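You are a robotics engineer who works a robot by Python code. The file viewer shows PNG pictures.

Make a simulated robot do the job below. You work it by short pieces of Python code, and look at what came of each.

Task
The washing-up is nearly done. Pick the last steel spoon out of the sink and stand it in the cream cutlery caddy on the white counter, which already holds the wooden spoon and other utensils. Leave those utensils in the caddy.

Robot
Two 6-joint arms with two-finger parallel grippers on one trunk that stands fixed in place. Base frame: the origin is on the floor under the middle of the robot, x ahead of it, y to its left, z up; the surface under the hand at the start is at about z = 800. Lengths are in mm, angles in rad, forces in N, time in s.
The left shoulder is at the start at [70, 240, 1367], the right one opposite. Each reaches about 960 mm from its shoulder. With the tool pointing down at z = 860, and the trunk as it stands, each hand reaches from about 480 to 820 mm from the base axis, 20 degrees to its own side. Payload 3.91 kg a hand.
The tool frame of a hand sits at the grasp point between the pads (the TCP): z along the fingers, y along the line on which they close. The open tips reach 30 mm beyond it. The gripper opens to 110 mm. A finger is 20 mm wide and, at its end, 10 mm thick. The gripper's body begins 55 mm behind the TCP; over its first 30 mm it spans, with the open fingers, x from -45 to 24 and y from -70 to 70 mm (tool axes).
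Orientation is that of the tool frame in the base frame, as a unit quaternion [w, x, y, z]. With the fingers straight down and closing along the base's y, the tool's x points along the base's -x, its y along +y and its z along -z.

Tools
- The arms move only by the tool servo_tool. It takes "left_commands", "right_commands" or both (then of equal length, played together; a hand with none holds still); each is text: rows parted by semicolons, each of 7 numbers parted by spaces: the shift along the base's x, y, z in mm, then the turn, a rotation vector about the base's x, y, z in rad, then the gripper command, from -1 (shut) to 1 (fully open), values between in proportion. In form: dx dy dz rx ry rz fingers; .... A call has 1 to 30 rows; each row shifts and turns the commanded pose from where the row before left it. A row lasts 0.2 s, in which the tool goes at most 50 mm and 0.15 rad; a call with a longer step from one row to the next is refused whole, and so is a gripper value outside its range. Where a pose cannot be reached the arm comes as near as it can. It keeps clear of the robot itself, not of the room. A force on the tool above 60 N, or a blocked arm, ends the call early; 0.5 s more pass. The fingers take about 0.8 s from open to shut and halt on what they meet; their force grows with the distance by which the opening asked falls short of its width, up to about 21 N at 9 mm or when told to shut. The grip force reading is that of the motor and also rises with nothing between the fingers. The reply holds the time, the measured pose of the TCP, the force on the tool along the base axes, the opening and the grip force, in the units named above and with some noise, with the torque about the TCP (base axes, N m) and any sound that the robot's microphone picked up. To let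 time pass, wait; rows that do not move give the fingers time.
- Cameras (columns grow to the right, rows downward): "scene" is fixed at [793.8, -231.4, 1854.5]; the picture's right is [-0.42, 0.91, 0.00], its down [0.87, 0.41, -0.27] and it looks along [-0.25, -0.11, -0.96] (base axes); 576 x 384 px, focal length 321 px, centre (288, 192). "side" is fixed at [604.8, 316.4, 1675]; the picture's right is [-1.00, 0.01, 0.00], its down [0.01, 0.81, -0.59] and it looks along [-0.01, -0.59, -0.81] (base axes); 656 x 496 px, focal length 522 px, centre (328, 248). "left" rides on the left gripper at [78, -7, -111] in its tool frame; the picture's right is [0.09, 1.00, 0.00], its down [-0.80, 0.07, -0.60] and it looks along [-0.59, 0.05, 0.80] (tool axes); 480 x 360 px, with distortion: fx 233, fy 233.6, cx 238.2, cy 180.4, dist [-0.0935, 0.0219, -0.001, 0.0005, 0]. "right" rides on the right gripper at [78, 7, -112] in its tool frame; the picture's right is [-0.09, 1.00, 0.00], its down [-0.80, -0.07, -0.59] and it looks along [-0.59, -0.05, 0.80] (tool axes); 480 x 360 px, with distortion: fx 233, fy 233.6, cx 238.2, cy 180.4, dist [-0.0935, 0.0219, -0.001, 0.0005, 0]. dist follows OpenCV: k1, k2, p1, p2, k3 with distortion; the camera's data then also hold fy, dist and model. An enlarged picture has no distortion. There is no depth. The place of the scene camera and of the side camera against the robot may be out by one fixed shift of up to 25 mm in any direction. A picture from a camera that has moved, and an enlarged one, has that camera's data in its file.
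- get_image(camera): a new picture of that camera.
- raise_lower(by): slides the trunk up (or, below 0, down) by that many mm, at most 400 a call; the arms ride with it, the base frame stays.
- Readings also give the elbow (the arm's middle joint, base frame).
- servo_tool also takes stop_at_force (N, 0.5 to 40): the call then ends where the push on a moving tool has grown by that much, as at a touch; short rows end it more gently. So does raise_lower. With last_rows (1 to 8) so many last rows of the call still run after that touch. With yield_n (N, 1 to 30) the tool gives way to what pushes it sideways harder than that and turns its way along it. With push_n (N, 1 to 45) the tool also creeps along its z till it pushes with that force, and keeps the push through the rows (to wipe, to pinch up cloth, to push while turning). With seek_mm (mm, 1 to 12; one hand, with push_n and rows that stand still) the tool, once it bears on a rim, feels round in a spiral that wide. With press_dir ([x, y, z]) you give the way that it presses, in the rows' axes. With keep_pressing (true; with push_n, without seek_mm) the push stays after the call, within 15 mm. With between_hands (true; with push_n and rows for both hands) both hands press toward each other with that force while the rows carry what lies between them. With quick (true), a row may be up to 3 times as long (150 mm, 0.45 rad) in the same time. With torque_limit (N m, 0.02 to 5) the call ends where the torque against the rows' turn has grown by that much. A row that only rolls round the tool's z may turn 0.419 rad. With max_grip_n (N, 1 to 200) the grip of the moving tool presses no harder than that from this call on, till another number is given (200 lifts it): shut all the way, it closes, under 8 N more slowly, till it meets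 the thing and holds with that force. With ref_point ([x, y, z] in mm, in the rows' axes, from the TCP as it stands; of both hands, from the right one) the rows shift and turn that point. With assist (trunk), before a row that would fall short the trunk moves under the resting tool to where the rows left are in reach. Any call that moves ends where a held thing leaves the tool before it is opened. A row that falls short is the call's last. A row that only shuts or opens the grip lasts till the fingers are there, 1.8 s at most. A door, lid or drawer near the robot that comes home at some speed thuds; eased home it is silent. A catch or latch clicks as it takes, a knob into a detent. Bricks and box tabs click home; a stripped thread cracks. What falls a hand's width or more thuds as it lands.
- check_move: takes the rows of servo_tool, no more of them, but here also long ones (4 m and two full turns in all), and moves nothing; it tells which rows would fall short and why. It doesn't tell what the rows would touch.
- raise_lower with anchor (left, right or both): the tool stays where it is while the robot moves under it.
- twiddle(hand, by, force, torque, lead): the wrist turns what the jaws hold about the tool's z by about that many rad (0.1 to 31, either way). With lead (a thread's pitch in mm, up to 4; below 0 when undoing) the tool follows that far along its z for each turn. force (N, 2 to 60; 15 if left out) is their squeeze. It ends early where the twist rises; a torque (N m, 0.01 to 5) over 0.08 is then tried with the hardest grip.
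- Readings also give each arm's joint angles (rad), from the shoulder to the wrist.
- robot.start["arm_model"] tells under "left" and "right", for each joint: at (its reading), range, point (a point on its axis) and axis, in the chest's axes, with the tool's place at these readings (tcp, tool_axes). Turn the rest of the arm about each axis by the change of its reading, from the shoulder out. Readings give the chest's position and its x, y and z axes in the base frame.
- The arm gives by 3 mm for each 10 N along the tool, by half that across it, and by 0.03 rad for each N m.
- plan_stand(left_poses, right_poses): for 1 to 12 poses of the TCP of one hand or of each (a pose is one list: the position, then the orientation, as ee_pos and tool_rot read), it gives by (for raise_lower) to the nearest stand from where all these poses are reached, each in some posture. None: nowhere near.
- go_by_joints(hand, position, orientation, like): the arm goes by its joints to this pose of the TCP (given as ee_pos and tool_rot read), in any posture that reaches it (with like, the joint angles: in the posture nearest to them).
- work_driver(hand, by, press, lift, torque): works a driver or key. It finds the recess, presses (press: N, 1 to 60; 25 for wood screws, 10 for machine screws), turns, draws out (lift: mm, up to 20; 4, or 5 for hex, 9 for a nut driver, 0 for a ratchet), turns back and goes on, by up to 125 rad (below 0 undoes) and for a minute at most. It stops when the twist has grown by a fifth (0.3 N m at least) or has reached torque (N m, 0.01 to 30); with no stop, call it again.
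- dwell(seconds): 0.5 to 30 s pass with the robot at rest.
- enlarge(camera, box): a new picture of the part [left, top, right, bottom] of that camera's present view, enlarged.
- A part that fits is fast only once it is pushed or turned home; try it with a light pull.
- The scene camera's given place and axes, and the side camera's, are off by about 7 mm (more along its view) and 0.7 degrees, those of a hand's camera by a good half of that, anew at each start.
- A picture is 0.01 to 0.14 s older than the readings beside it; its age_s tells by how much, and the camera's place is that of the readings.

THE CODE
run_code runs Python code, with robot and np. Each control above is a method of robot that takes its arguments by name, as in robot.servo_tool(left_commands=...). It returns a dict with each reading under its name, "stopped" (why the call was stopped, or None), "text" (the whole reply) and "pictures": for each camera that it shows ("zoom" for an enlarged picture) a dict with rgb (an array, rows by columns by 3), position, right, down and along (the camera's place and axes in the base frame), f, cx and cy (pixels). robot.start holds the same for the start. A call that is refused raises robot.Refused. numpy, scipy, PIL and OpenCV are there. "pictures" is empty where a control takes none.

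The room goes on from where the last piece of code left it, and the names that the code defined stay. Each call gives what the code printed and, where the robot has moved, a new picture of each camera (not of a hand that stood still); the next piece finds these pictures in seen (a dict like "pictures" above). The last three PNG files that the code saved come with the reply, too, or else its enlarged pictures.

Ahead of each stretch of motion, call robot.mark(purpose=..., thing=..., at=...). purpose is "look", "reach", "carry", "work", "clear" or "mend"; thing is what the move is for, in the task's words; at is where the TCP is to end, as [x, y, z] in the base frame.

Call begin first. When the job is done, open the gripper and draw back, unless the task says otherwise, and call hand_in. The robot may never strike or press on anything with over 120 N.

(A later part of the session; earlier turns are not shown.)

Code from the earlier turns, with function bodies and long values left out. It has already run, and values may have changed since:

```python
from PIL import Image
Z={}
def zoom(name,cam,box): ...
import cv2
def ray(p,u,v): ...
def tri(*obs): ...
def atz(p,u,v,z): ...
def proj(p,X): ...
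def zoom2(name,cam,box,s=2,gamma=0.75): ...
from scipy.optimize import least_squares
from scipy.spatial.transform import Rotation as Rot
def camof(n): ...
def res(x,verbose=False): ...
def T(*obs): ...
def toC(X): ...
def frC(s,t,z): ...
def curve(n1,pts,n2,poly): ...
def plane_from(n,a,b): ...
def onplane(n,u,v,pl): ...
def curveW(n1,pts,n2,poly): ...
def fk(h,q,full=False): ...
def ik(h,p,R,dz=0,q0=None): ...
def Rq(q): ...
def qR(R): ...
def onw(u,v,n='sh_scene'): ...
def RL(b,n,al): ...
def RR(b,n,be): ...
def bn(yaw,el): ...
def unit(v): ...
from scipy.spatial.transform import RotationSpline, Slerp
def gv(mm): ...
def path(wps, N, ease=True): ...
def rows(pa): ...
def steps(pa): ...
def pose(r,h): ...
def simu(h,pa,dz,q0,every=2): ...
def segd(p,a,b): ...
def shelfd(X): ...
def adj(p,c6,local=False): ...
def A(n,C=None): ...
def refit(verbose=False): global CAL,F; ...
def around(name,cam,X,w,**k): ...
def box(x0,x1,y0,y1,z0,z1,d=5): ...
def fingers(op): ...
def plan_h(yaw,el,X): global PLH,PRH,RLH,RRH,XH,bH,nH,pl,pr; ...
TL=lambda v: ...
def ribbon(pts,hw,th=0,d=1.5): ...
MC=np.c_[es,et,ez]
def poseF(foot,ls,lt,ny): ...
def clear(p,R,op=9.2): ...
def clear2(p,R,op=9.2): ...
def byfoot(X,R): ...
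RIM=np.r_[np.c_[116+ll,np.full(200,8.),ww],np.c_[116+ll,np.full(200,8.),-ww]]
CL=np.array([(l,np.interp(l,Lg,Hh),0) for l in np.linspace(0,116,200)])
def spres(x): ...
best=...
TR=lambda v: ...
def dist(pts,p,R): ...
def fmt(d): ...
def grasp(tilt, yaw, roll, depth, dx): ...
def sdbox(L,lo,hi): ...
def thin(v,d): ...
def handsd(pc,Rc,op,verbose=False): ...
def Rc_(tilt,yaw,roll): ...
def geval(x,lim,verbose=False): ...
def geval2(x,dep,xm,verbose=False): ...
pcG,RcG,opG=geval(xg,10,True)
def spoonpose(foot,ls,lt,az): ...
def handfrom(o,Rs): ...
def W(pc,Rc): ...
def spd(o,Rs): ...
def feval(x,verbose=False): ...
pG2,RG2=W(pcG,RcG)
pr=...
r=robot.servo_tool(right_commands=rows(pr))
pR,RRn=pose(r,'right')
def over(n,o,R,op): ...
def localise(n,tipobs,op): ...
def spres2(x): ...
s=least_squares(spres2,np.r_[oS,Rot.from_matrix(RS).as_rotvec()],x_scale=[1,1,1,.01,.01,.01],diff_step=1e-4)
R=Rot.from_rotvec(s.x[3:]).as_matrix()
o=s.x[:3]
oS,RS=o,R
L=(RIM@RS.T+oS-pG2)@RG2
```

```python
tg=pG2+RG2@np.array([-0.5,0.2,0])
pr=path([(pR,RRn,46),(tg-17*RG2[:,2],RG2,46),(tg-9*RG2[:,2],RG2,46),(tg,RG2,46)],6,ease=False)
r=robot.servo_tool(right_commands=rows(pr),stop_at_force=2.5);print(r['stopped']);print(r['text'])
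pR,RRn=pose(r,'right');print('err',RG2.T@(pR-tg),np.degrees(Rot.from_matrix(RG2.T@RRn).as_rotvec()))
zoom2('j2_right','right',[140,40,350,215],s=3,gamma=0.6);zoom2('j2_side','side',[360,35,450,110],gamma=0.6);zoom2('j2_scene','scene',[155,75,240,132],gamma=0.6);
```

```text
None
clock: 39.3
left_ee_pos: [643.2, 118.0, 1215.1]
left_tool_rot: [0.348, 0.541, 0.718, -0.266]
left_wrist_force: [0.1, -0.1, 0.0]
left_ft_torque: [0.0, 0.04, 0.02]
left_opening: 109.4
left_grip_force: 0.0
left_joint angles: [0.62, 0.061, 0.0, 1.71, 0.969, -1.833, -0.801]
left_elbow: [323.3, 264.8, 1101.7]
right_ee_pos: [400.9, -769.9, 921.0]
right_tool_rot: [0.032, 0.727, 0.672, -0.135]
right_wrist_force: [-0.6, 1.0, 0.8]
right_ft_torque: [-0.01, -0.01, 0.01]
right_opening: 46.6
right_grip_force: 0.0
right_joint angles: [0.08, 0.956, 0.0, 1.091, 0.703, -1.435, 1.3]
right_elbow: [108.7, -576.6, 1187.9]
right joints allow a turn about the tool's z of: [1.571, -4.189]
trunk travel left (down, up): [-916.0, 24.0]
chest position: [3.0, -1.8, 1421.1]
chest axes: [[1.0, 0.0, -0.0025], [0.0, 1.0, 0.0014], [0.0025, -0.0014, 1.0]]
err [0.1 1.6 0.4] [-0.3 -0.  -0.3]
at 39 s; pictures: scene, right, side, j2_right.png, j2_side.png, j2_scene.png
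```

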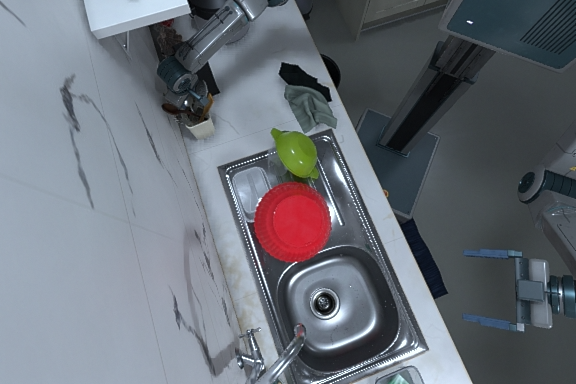

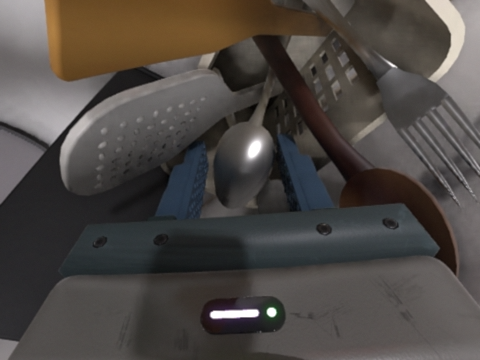

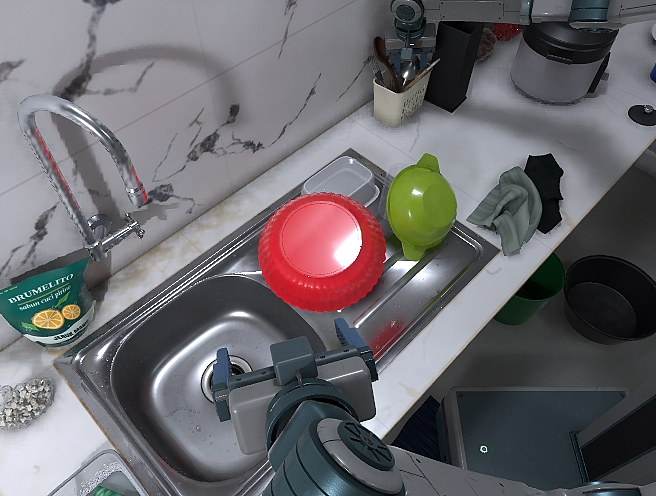

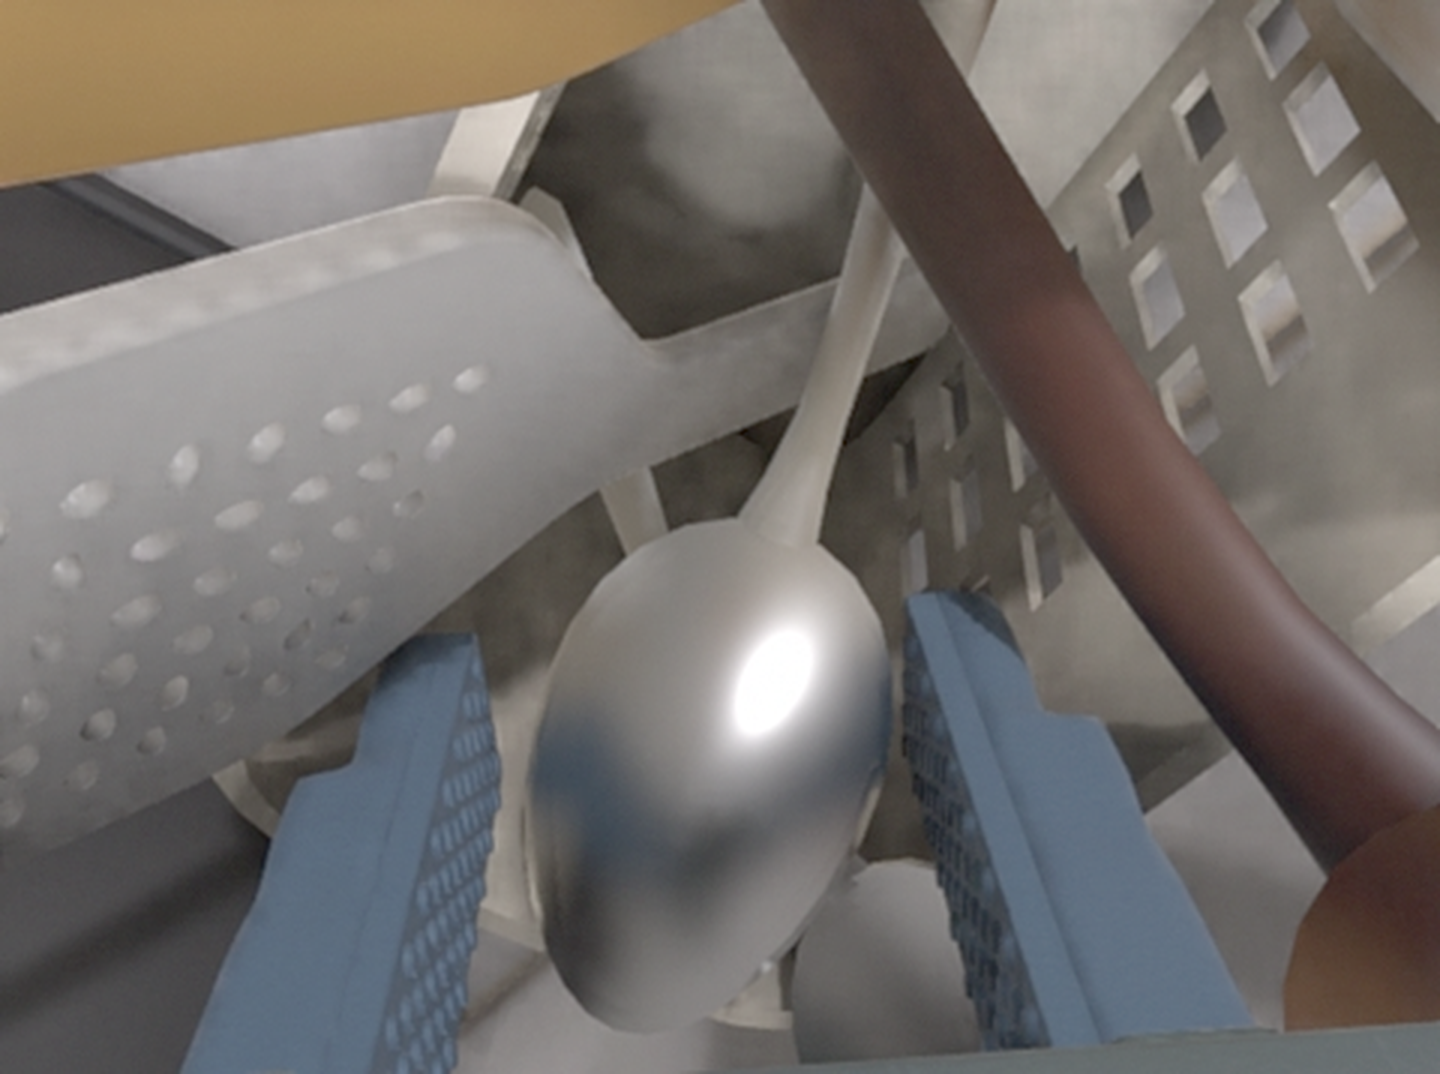

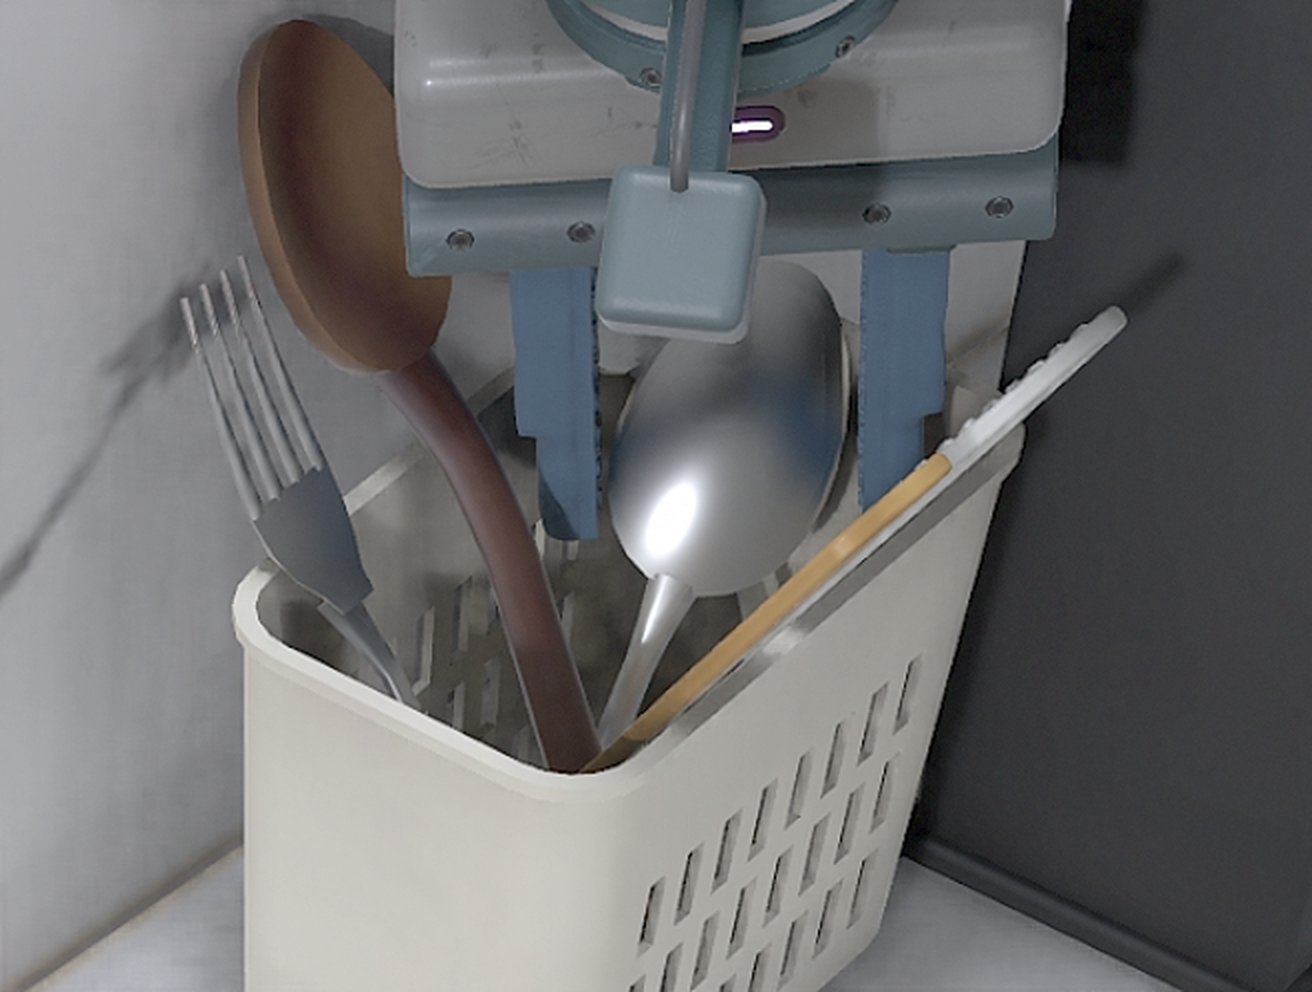

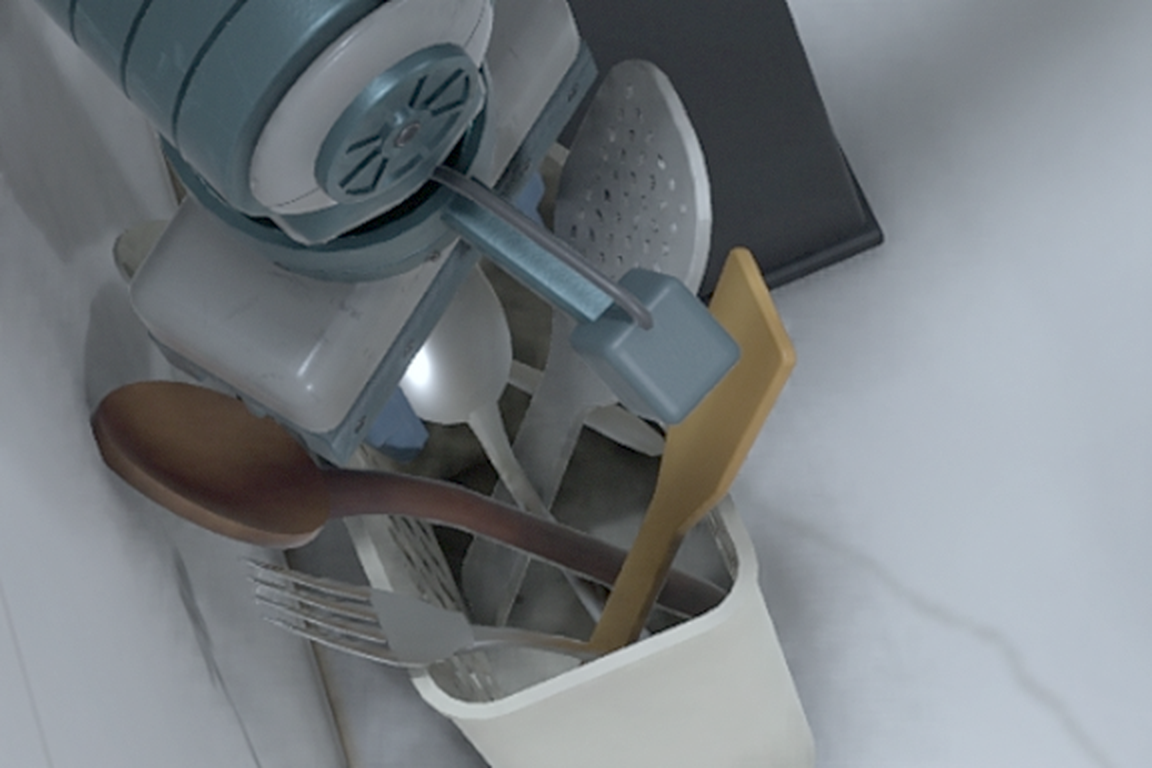

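```python
r=robot.servo_tool(right_commands='0 0 0 0 0 0 -1',max_grip_n=12);print(r['stopped']);print(r['text'])
pR,RRn=pose(r,'right')
zoom2('j3_right','right',[140,40,350,215],s=3,gamma=0.6);zoom2('j3_side','side',[360,35,450,110],gamma=0.6);zoom2('j3_scene','scene',[155,75,240,132],gamma=0.6);
```

```text
None
clock: 40.7
left_ee_pos: [643.3, 118.6, 1214.8]
left_tool_rot: [0.348, 0.541, 0.718, -0.266]
left_wrist_force: [0.7, -0.5, 0.6]
left_mean force: [-0.08, 0.1, 0.03]
left_ft_torque: [-0.02, 0.01, 0.01]
left_opening: 109.4
left_grip_force: 0.0
left_joint angles: [0.62, 0.061, 0.0, 1.712, 0.969, -1.833, -0.801]
left_elbow: [323.3, 264.8, 1101.7]
right_ee_pos: [402.7, -769.4, 920.4]
right_tool_rot: [0.032, 0.728, 0.672, -0.135]
right_wrist_force: [2.2, 1.6, 1.3]
right_mean force: [0.15, 0.6, 0.89]
right_ft_torque: [0.04, -0.02, -0.01]
right_opening: 29.4
right_grip_force: 4.1
right_joint angles: [0.087, 0.953, 0.0, 1.086, 0.702, -1.435, 1.299]
right_elbow: [108.8, -574.3, 1183.9]
right joints allow a turn about the tool's z of: [1.571, -4.189]
trunk travel left (down, up): [-916.0, 24.0]
chest position: [4.2, -1.5, 1420.8]
chest axes: [[1.0, 0.0001, -0.0027], [-0.0001, 1.0, 0.0011], [0.0027, -0.0011, 1.0]]
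at 41 s; pictures: scene, right, side, j3_right.png, j3_side.png, j3_scene.png
```

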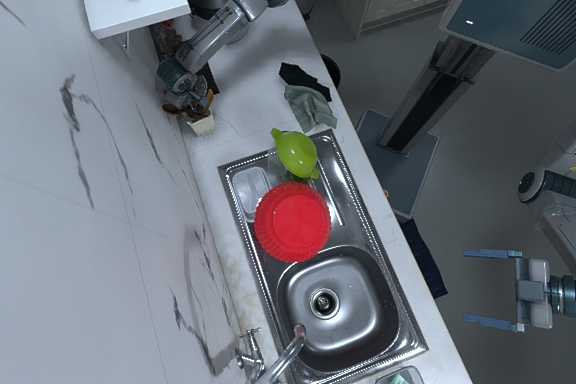

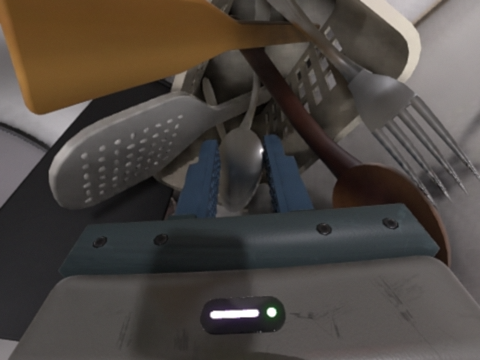

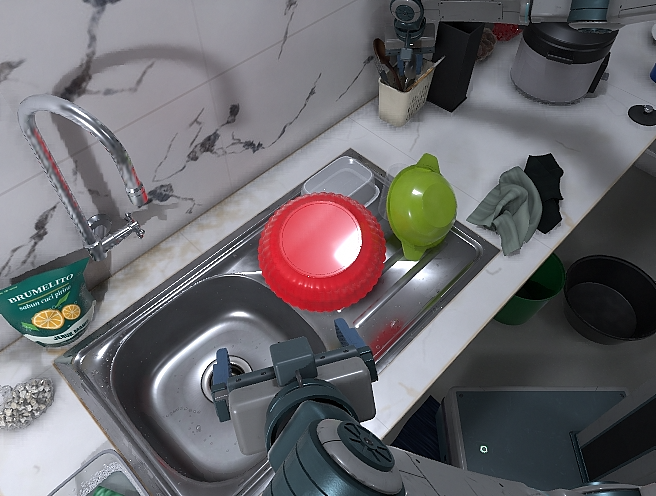

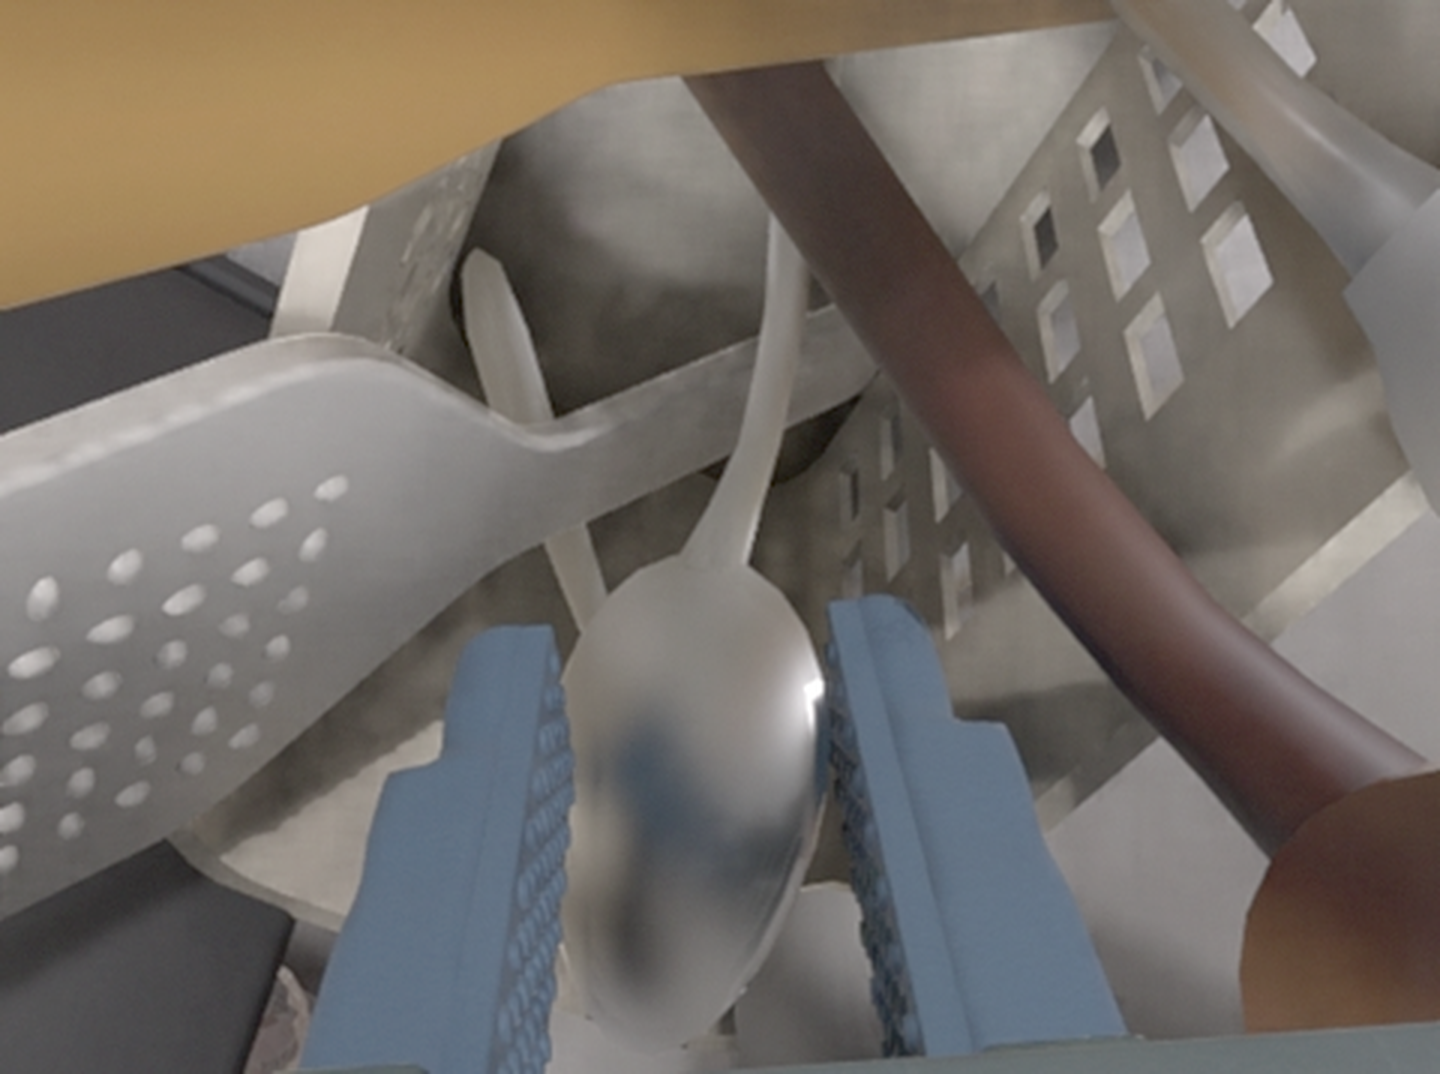

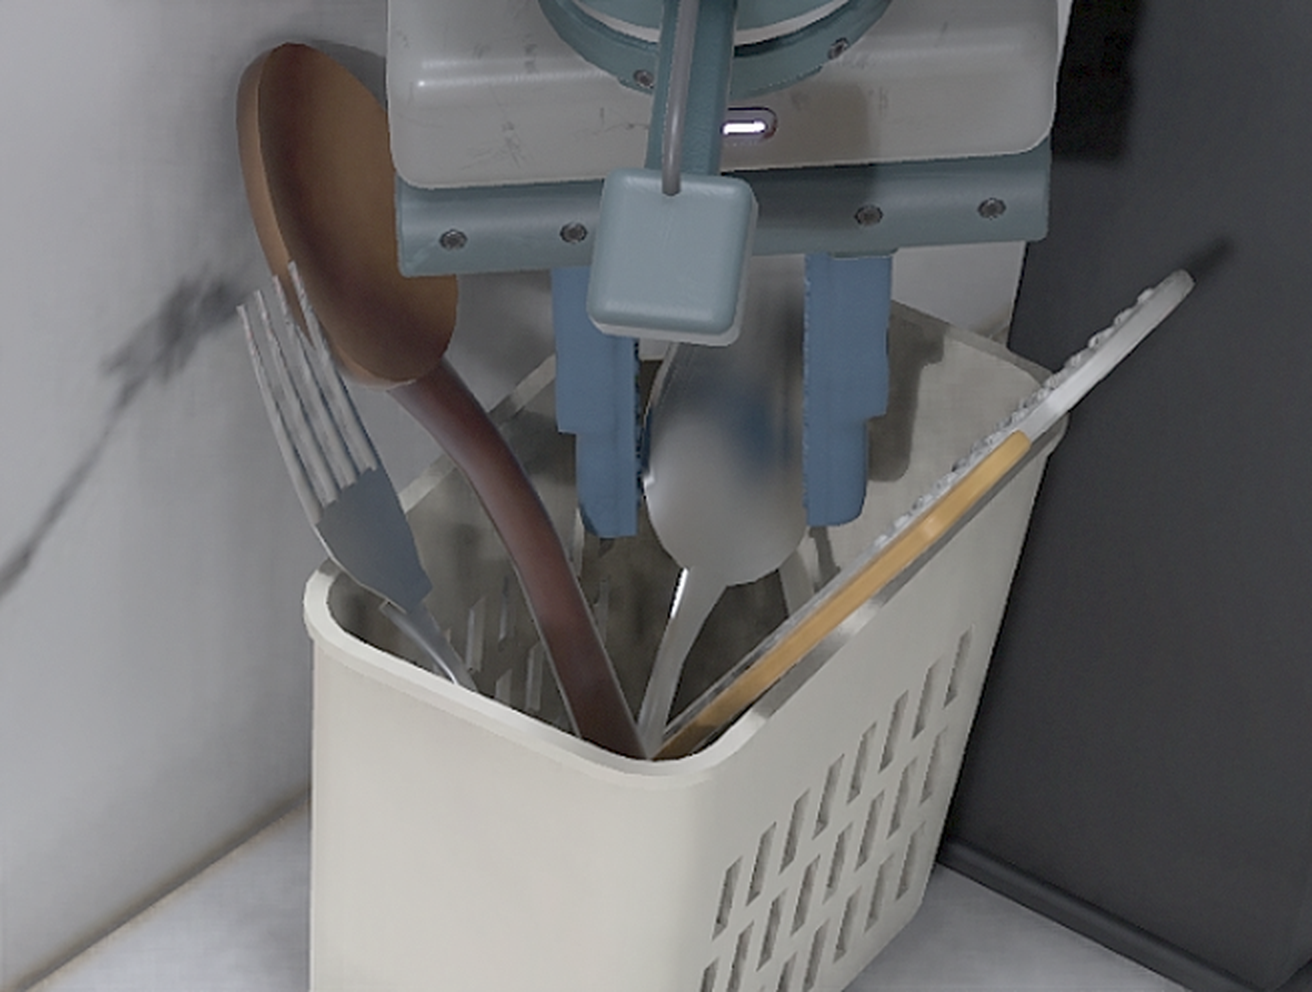

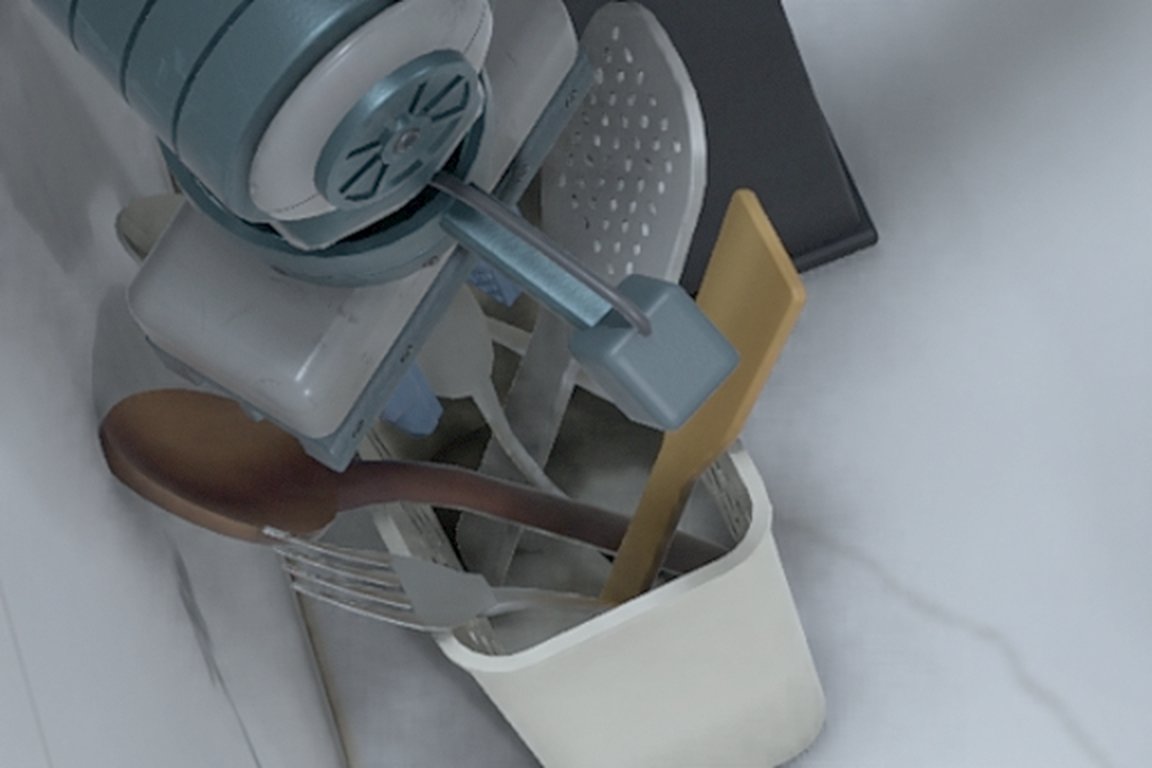

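```python
g=robot.get_image(camera='side');print(g['text'])
zoom2('j4_right','right',[100,0,400,225],s=3,gamma=0.6);zoom2('j4_side','side',[345,28,475,132],gamma=0.6);zoom2('j4_scene','scene',[150,76,246,140],gamma=0.6);
```

```text
taken
at 41 s; pictures: j4_right.png, j4_side.png, j4_scene.png
```

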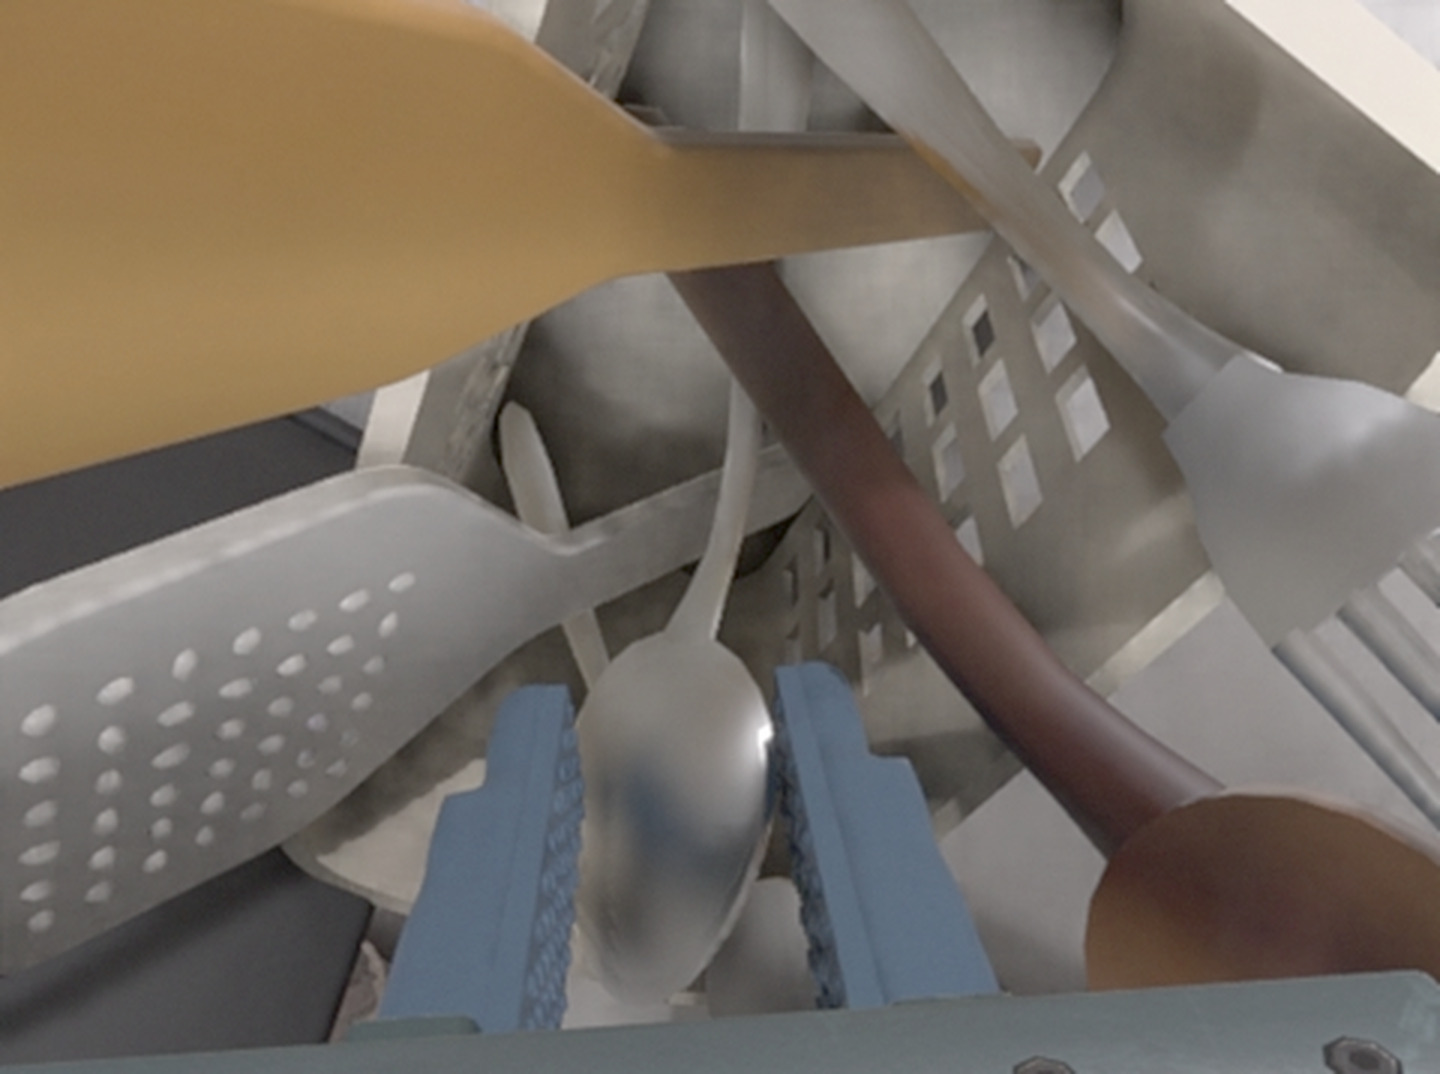

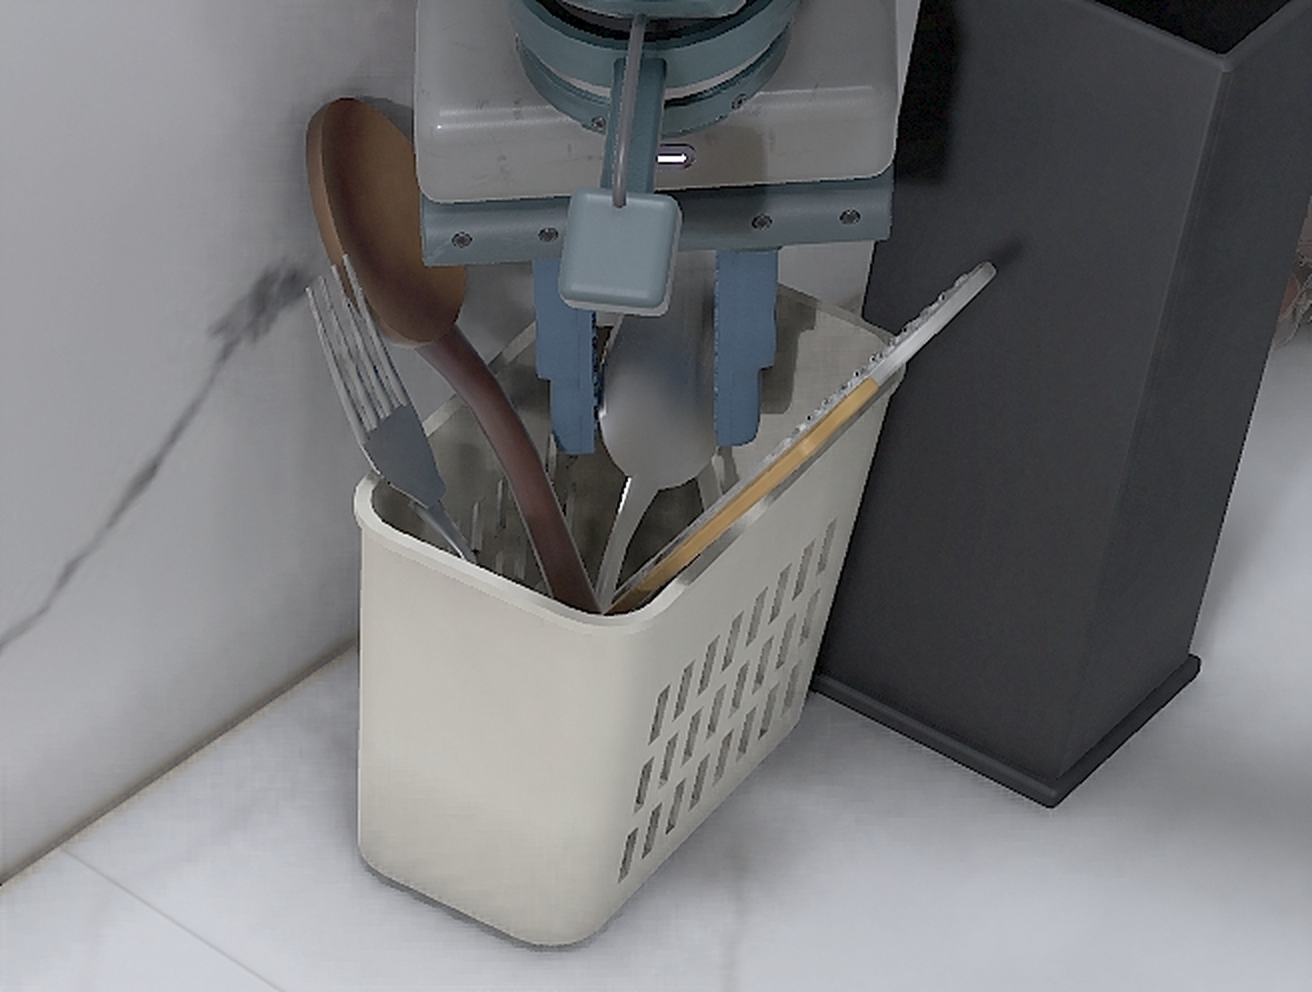

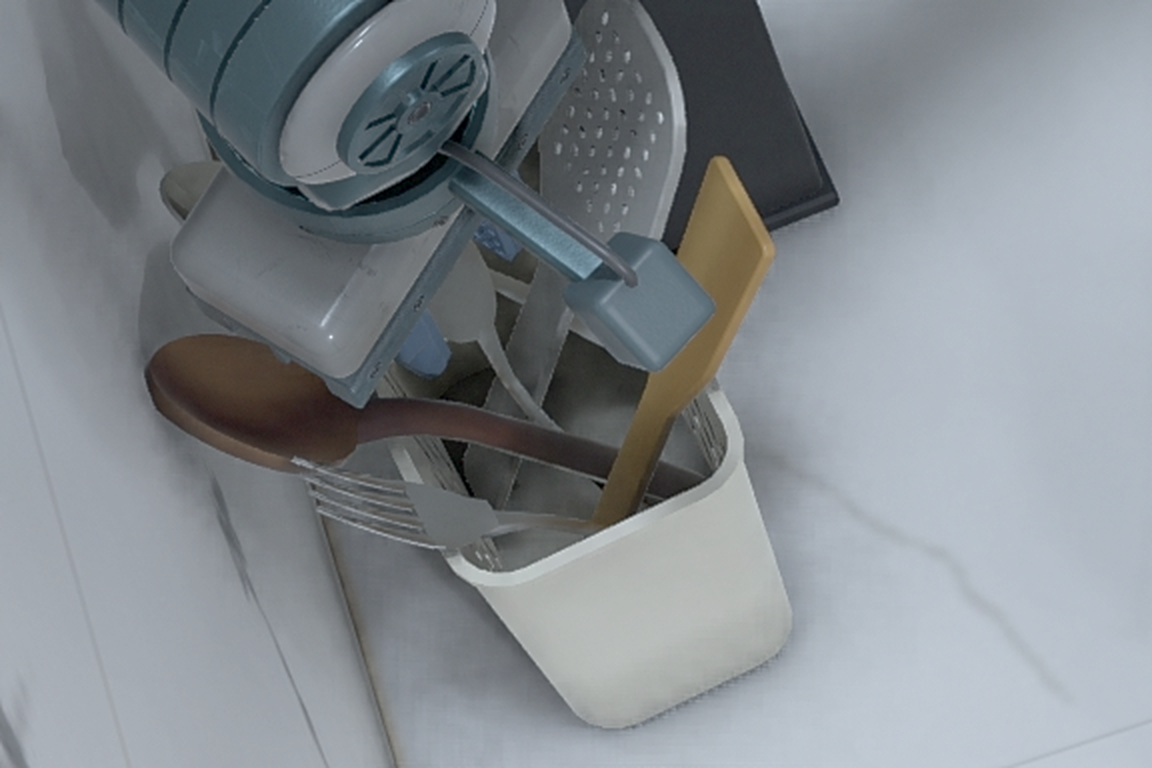

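```python
def TC(*o): X,e=T(*o);return toC(X),e
print('rim near front',TC(('j4_scene',740,462),('j4_side',612,631)),'was',TC(('c_scene',729,515),('c_side',550,640)))
print('rim near wall',TC(('j4_scene',472,580),('j4_side',355,503)),'was',TC(('c_scene',452,620),('c_side',286,500)))
print('inner rim scene',[toC(atz(A('j4_scene'),u,v,910)) for u,v in [(712,400),(729,440),(710,482),(612,526),(510,572),(475,566),(412,460)]])
print('inner rim side',[toC(atz(A('j4_side'),u,v,910)) for u,v in [(371,495),(388,522),(490,568),(595,613),(655,598),(885,340),(800,298),(520,335)]])
print('base',[toC(atz(A('j4_side'),u,v,798)) for u,v in [(555,948),(361,858)]],[toC(atz(A('c_side'),u,v,798)) for u,v in [(495,978),(295,880)]],[toC(atz(A('j4_scene'),u,v,798)) for u,v in [(610,729),(791,632)]],[toC(atz(A('c_scene'),u,v,798)) for u,v in [(595,766),(782,680)]])
print('knife',toC(atz(A('j4_side'),1052,808,798)),toC(atz(A('c_side'),1078,818,798)),toC(atz(A('j4_scene'),839,203,798)),toC(atz(A('c3_scene'),844,203,798)))
print('wneck',TC(('j4_scene',358,422),('j4_side',437,337),('j4_right',1160,820)),'wtip',TC(('j4_scene',146,375),('j4_side',343,99)))
print('wood');curve('j4_scene',[(358,422),(420,417),(480,427),(540,446),(600,463)],'j4_right',[(1160,820),(1050,712),(960,605),(860,470),(725,270),(640,130)])
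print('white tip',TC(('j3_scene',622,2),('j3_side',1187,274)),'or',TC(('j4_scene',721,156),('j4_side',873,381)))
print('white shoulder',TC(('j3_scene',578,368),('j3_right',550,435)),'was',TC(('j1_scene',588,407),('j1_right',672,272)))
print('white handle +s edge');curve('j3_scene',[(578,368),(555,445),(520,540)],'j3_right',[(550,425),(750,340),(830,308),(900,280)])
print('steel foot',toC(atz(A('j3_right'),478,250,805)),'wood foot',toC(atz(A('j4_right'),640,108,806)),'orange foot',toC(atz(A('j4_right'),1030,175,806)))
localise('j3_right',[(-1,(551,625)),(1,(830,603))],29.4);localise('j3_side',[(-1,(808,526)),(1,(637,535))],29.4)
obs={'j3_rightL':[(680,556),(630,580),(590,625),(565,680),(580,990),(610,1040),(650,1055),(700,1035),(760,965),(805,870),(828,770),(822,680),(795,610),(752,567)],
'j3_sideL':[(684,567),(660,535),(645,480),(648,410),(668,352),(728,585),(770,572),(803,540)],
'j3_scene':[(440,397),(470,398),(492,360),(490,320),(470,285)]}
cl_obs={'j3_rightL':[(745,470),(770,380),(785,270)],'j3_sideL':[(675,650),(655,710)],'j3_scene':[(503,435),(535,475),(565,497)],'j4_right':[(775,100),(770,20)]}
pts_obs=[((116,8,0),[('j3_rightL',716,563),('j3_sideL',706,578),('j3_scene',483,388)])]
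def spres3(x):
    f=toC(x[:3]);return np.r_[spres(x),min(0,f[2]-804)/1.0,max(0,f[0]-50)/1.0]
R0_=Rot.from_rotvec(RS[:,0]*0.0).as_matrix()@RS
for rl in [-0.5,0.5]:
    R0_=Rot.from_rotvec(RS[:,0]*rl).as_matrix()@RS;o0=oS+RS@[143,8,0]-R0_@[143,8,0]
    s=least_squares(spres3,np.r_[o0,Rot.from_matrix(R0_).as_rotvec()],x_scale=[1,1,1,.01,.01,.01],diff_step=1e-4)
    R=Rot.from_rotvec(s.x[3:]).as_matrix();o=s.x[:3]
    print(round(s.cost,1),'foot',toC(o),(MC.T@R).T.round(2).tolist(),'edges',toC(o+R@[143,8,19.7]),toC(o+R@[143,8,-19.7]),'tip',toC(o+R@[177,8,0]),np.degrees(np.arccos(R[2,0])))
    print('  tool: b,n,w',(RRn.T@R).T.round(2).tolist(),'ctr',RRn.T@(o+R@[145,4,0]-pR),'edges',RRn.T@(o+R@[143,8,19.7]-pR),RRn.T@(o+R@[143,8,-19.7]-pR))
    if rl<0 or s.cost<best[0]: best=(s.cost,o,R)
```

```text
rim near front (array([ 59. , -47.1, 910.6]), array([1.3, 1.3])) was (array([ 72.1, -39. , 910.8]), array([0.6, 0.6]))
rim near wall (array([ 60.4,  30.8, 910.2]), array([0.3, 0.3])) was (array([ 68.2,  39.9, 908.3]), array([0.2, 0.2]))
inner rim scene [array([ 36.4, -47.6, 910. ]), array([ 49.8, -47.5, 910. ]), array([ 59.6, -38.2, 910. ]), array([ 60.8,  -9.3, 910. ]), array([ 62.1,  20.5, 910. ]), array([ 56.5,  28.5, 910. ]), array([ 19.2,  33.2, 910. ])]
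inner rim side [array([ 55.4,  29.9, 910. ]), array([ 61.3,  20.3, 910. ]), array([ 59.5,  -9.5, 910. ]), array([ 56.9, -39.2, 910. ]), array([ 42.6, -47. , 910. ]), array([-81.6, -31.9, 910. ]), array([-82.4,  -5.2, 910. ]), array([-22.3,  40.5, 910. ])]
base [array([ 48.7, -37.4, 798. ]), array([ 53.4,  22.7, 798. ])] [array([ 61.5, -30.2, 798. ]), array([ 64.7,  29.5, 798. ])] [array([ 54.6,  20.6, 798. ]), array([ 47.6, -40.1, 798. ])] [array([ 64. ,  28.9, 798. ]), array([ 61.2, -31.9, 798. ])]
knife [ -83.9 -106.6  798. ] [ -83.7 -107.6  798. ] [ -83.1 -106.9  798. ] [ -82.4 -108.3  798. ]
wneck (array([ 14.9,  41. , 928.9]), array([0.4, 0.6, 0.4])) wtip (array([ 10.4,  80. , 975.5]), array([0.7, 0.7]))
wood
   (358, 422) (1149, 809) [ 13.6  40.8 927. ] [0. 0.]
   (420, 417) (1036, 696) [ 13.5  26.  918.5] [0. 0.]
   (480, 427) (924, 557) [ 11.1  13.6 900.3] [0. 0.]
   (540, 446) (829, 424) [  7.7   2.1 876. ] [0.1 0.1]
   (600, 463) (749, 306) [  5.9 -10.5 853.8] [0.2 0.2]
white tip (array([-58.4, -67.7, 959.4]), array([0.2, 0.2])) or (array([  6.3, -75.8, 965.3]), array([0.5, 0.5]))
white shoulder (array([-17.7, -21.1, 890.5]), array([0.2, 0.2])) was (array([ -4.9, -19.9, 891.8]), array([0.4, 0.4]))
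white handle +s edge
   (578, 368) (550, 425) [-20.3 -20.9 885.9] [0.3 0.3]
   (555, 445) (709, 357) [-14.7  -7.2 867.7] [0.1 0.1]
   (520, 540) (855, 298) [-17.   12.8 830.8] [0. 0.]
steel foot [-54.1 -32.3 805. ] wood foot [  4.1 -34.2 806. ] orange foot [ 30.   25.4 806. ]
j3_right shift [-0.9  0.2  0. ]
j3_side shift [ 0.6 -0.  -0.1]
6.3 foot [ 50.5 -34.7 803.6] [[-0.68, 0.28, 0.68], [-0.35, 0.7, -0.63], [0.65, 0.66, 0.37]] edges [-36.1  23.6 903.6] [-61.7  -2.4 888.9] tip [-71.9  20.  919.5] 46.926398483354504
  tool: b,n,w [[-0.85, -0.25, -0.46], [-0.53, 0.46, 0.72], [0.03, 0.85, -0.52]] ctr [-10.5  -6.   24.6] edges [-10.3  13.2  18.2] [-11.6 -20.5  38.6]
6.3 foot [ 50.5 -34.6 803.5] [[-0.68, 0.28, 0.68], [-0.35, 0.69, -0.63], [0.65, 0.66, 0.37]] edges [-36.1  23.6 903.6] [-61.7  -2.5 889. ] tip [-71.8  20.  919.5] 46.86917746405031
  tool: b,n,w [[-0.85, -0.25, -0.46], [-0.53, 0.45, 0.72], [0.03, 0.86, -0.51]] ctr [-10.5  -6.   24.5] edges [-10.3  13.2  18.2] [-11.5 -20.6  38.4]
at 41 s; pictures: none, as the robot has not moved
```

```python
_,oS,RS=best
r=robot.dwell(seconds=0.5);print(r['text'])
zoom2('j5_right','right',[140,40,350,215],s=3,gamma=0.6);zoom2('j5_side','side',[360,35,450,110],gamma=0.6);zoom2('j5_left','left',[85,55,155,135],s=3,gamma=0.6);
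```

```text
clock: 41.2
left_ee_pos: [643.4, 116.4, 1214.8]
left_tool_rot: [0.349, 0.54, 0.718, -0.265]
left_wrist_force: [0.3, -0.2, 0.6]
left_mean force: [-0.02, -0.25, 0.06]
left_ft_torque: [-0.01, 0.01, 0.02]
left_opening: 109.4
left_grip_force: 0.0
left_joint angles: [0.62, 0.061, 0.0, 1.712, 0.969, -1.833, -0.801]
left_elbow: [323.3, 264.8, 1101.7]
right_ee_pos: [401.8, -771.4, 920.5]
right_tool_rot: [0.029, 0.728, 0.671, -0.134]
right_wrist_force: [1.6, -0.1, 1.1]
right_mean force: [0.4, 0.4, 0.95]
right_ft_torque: [-0.03, -0.02, -0.01]
right_opening: 15.4
right_grip_force: 0.1
right_joint angles: [0.087, 0.955, 0.0, 1.084, 0.703, -1.436, 1.297]
right_elbow: [112.2, -577.6, 1188.2]
trunk travel left (down, up): [-916.0, 24.0]
chest position: [4.4, -2.8, 1420.5]
chest axes: [[1.0, -0.0001, -0.0025], [0.0001, 1.0, 0.0017], [0.0025, -0.0017, 1.0]]
at 41 s; pictures: scene, right, side, j5_right.png, j5_side.png, j5_left.png
```

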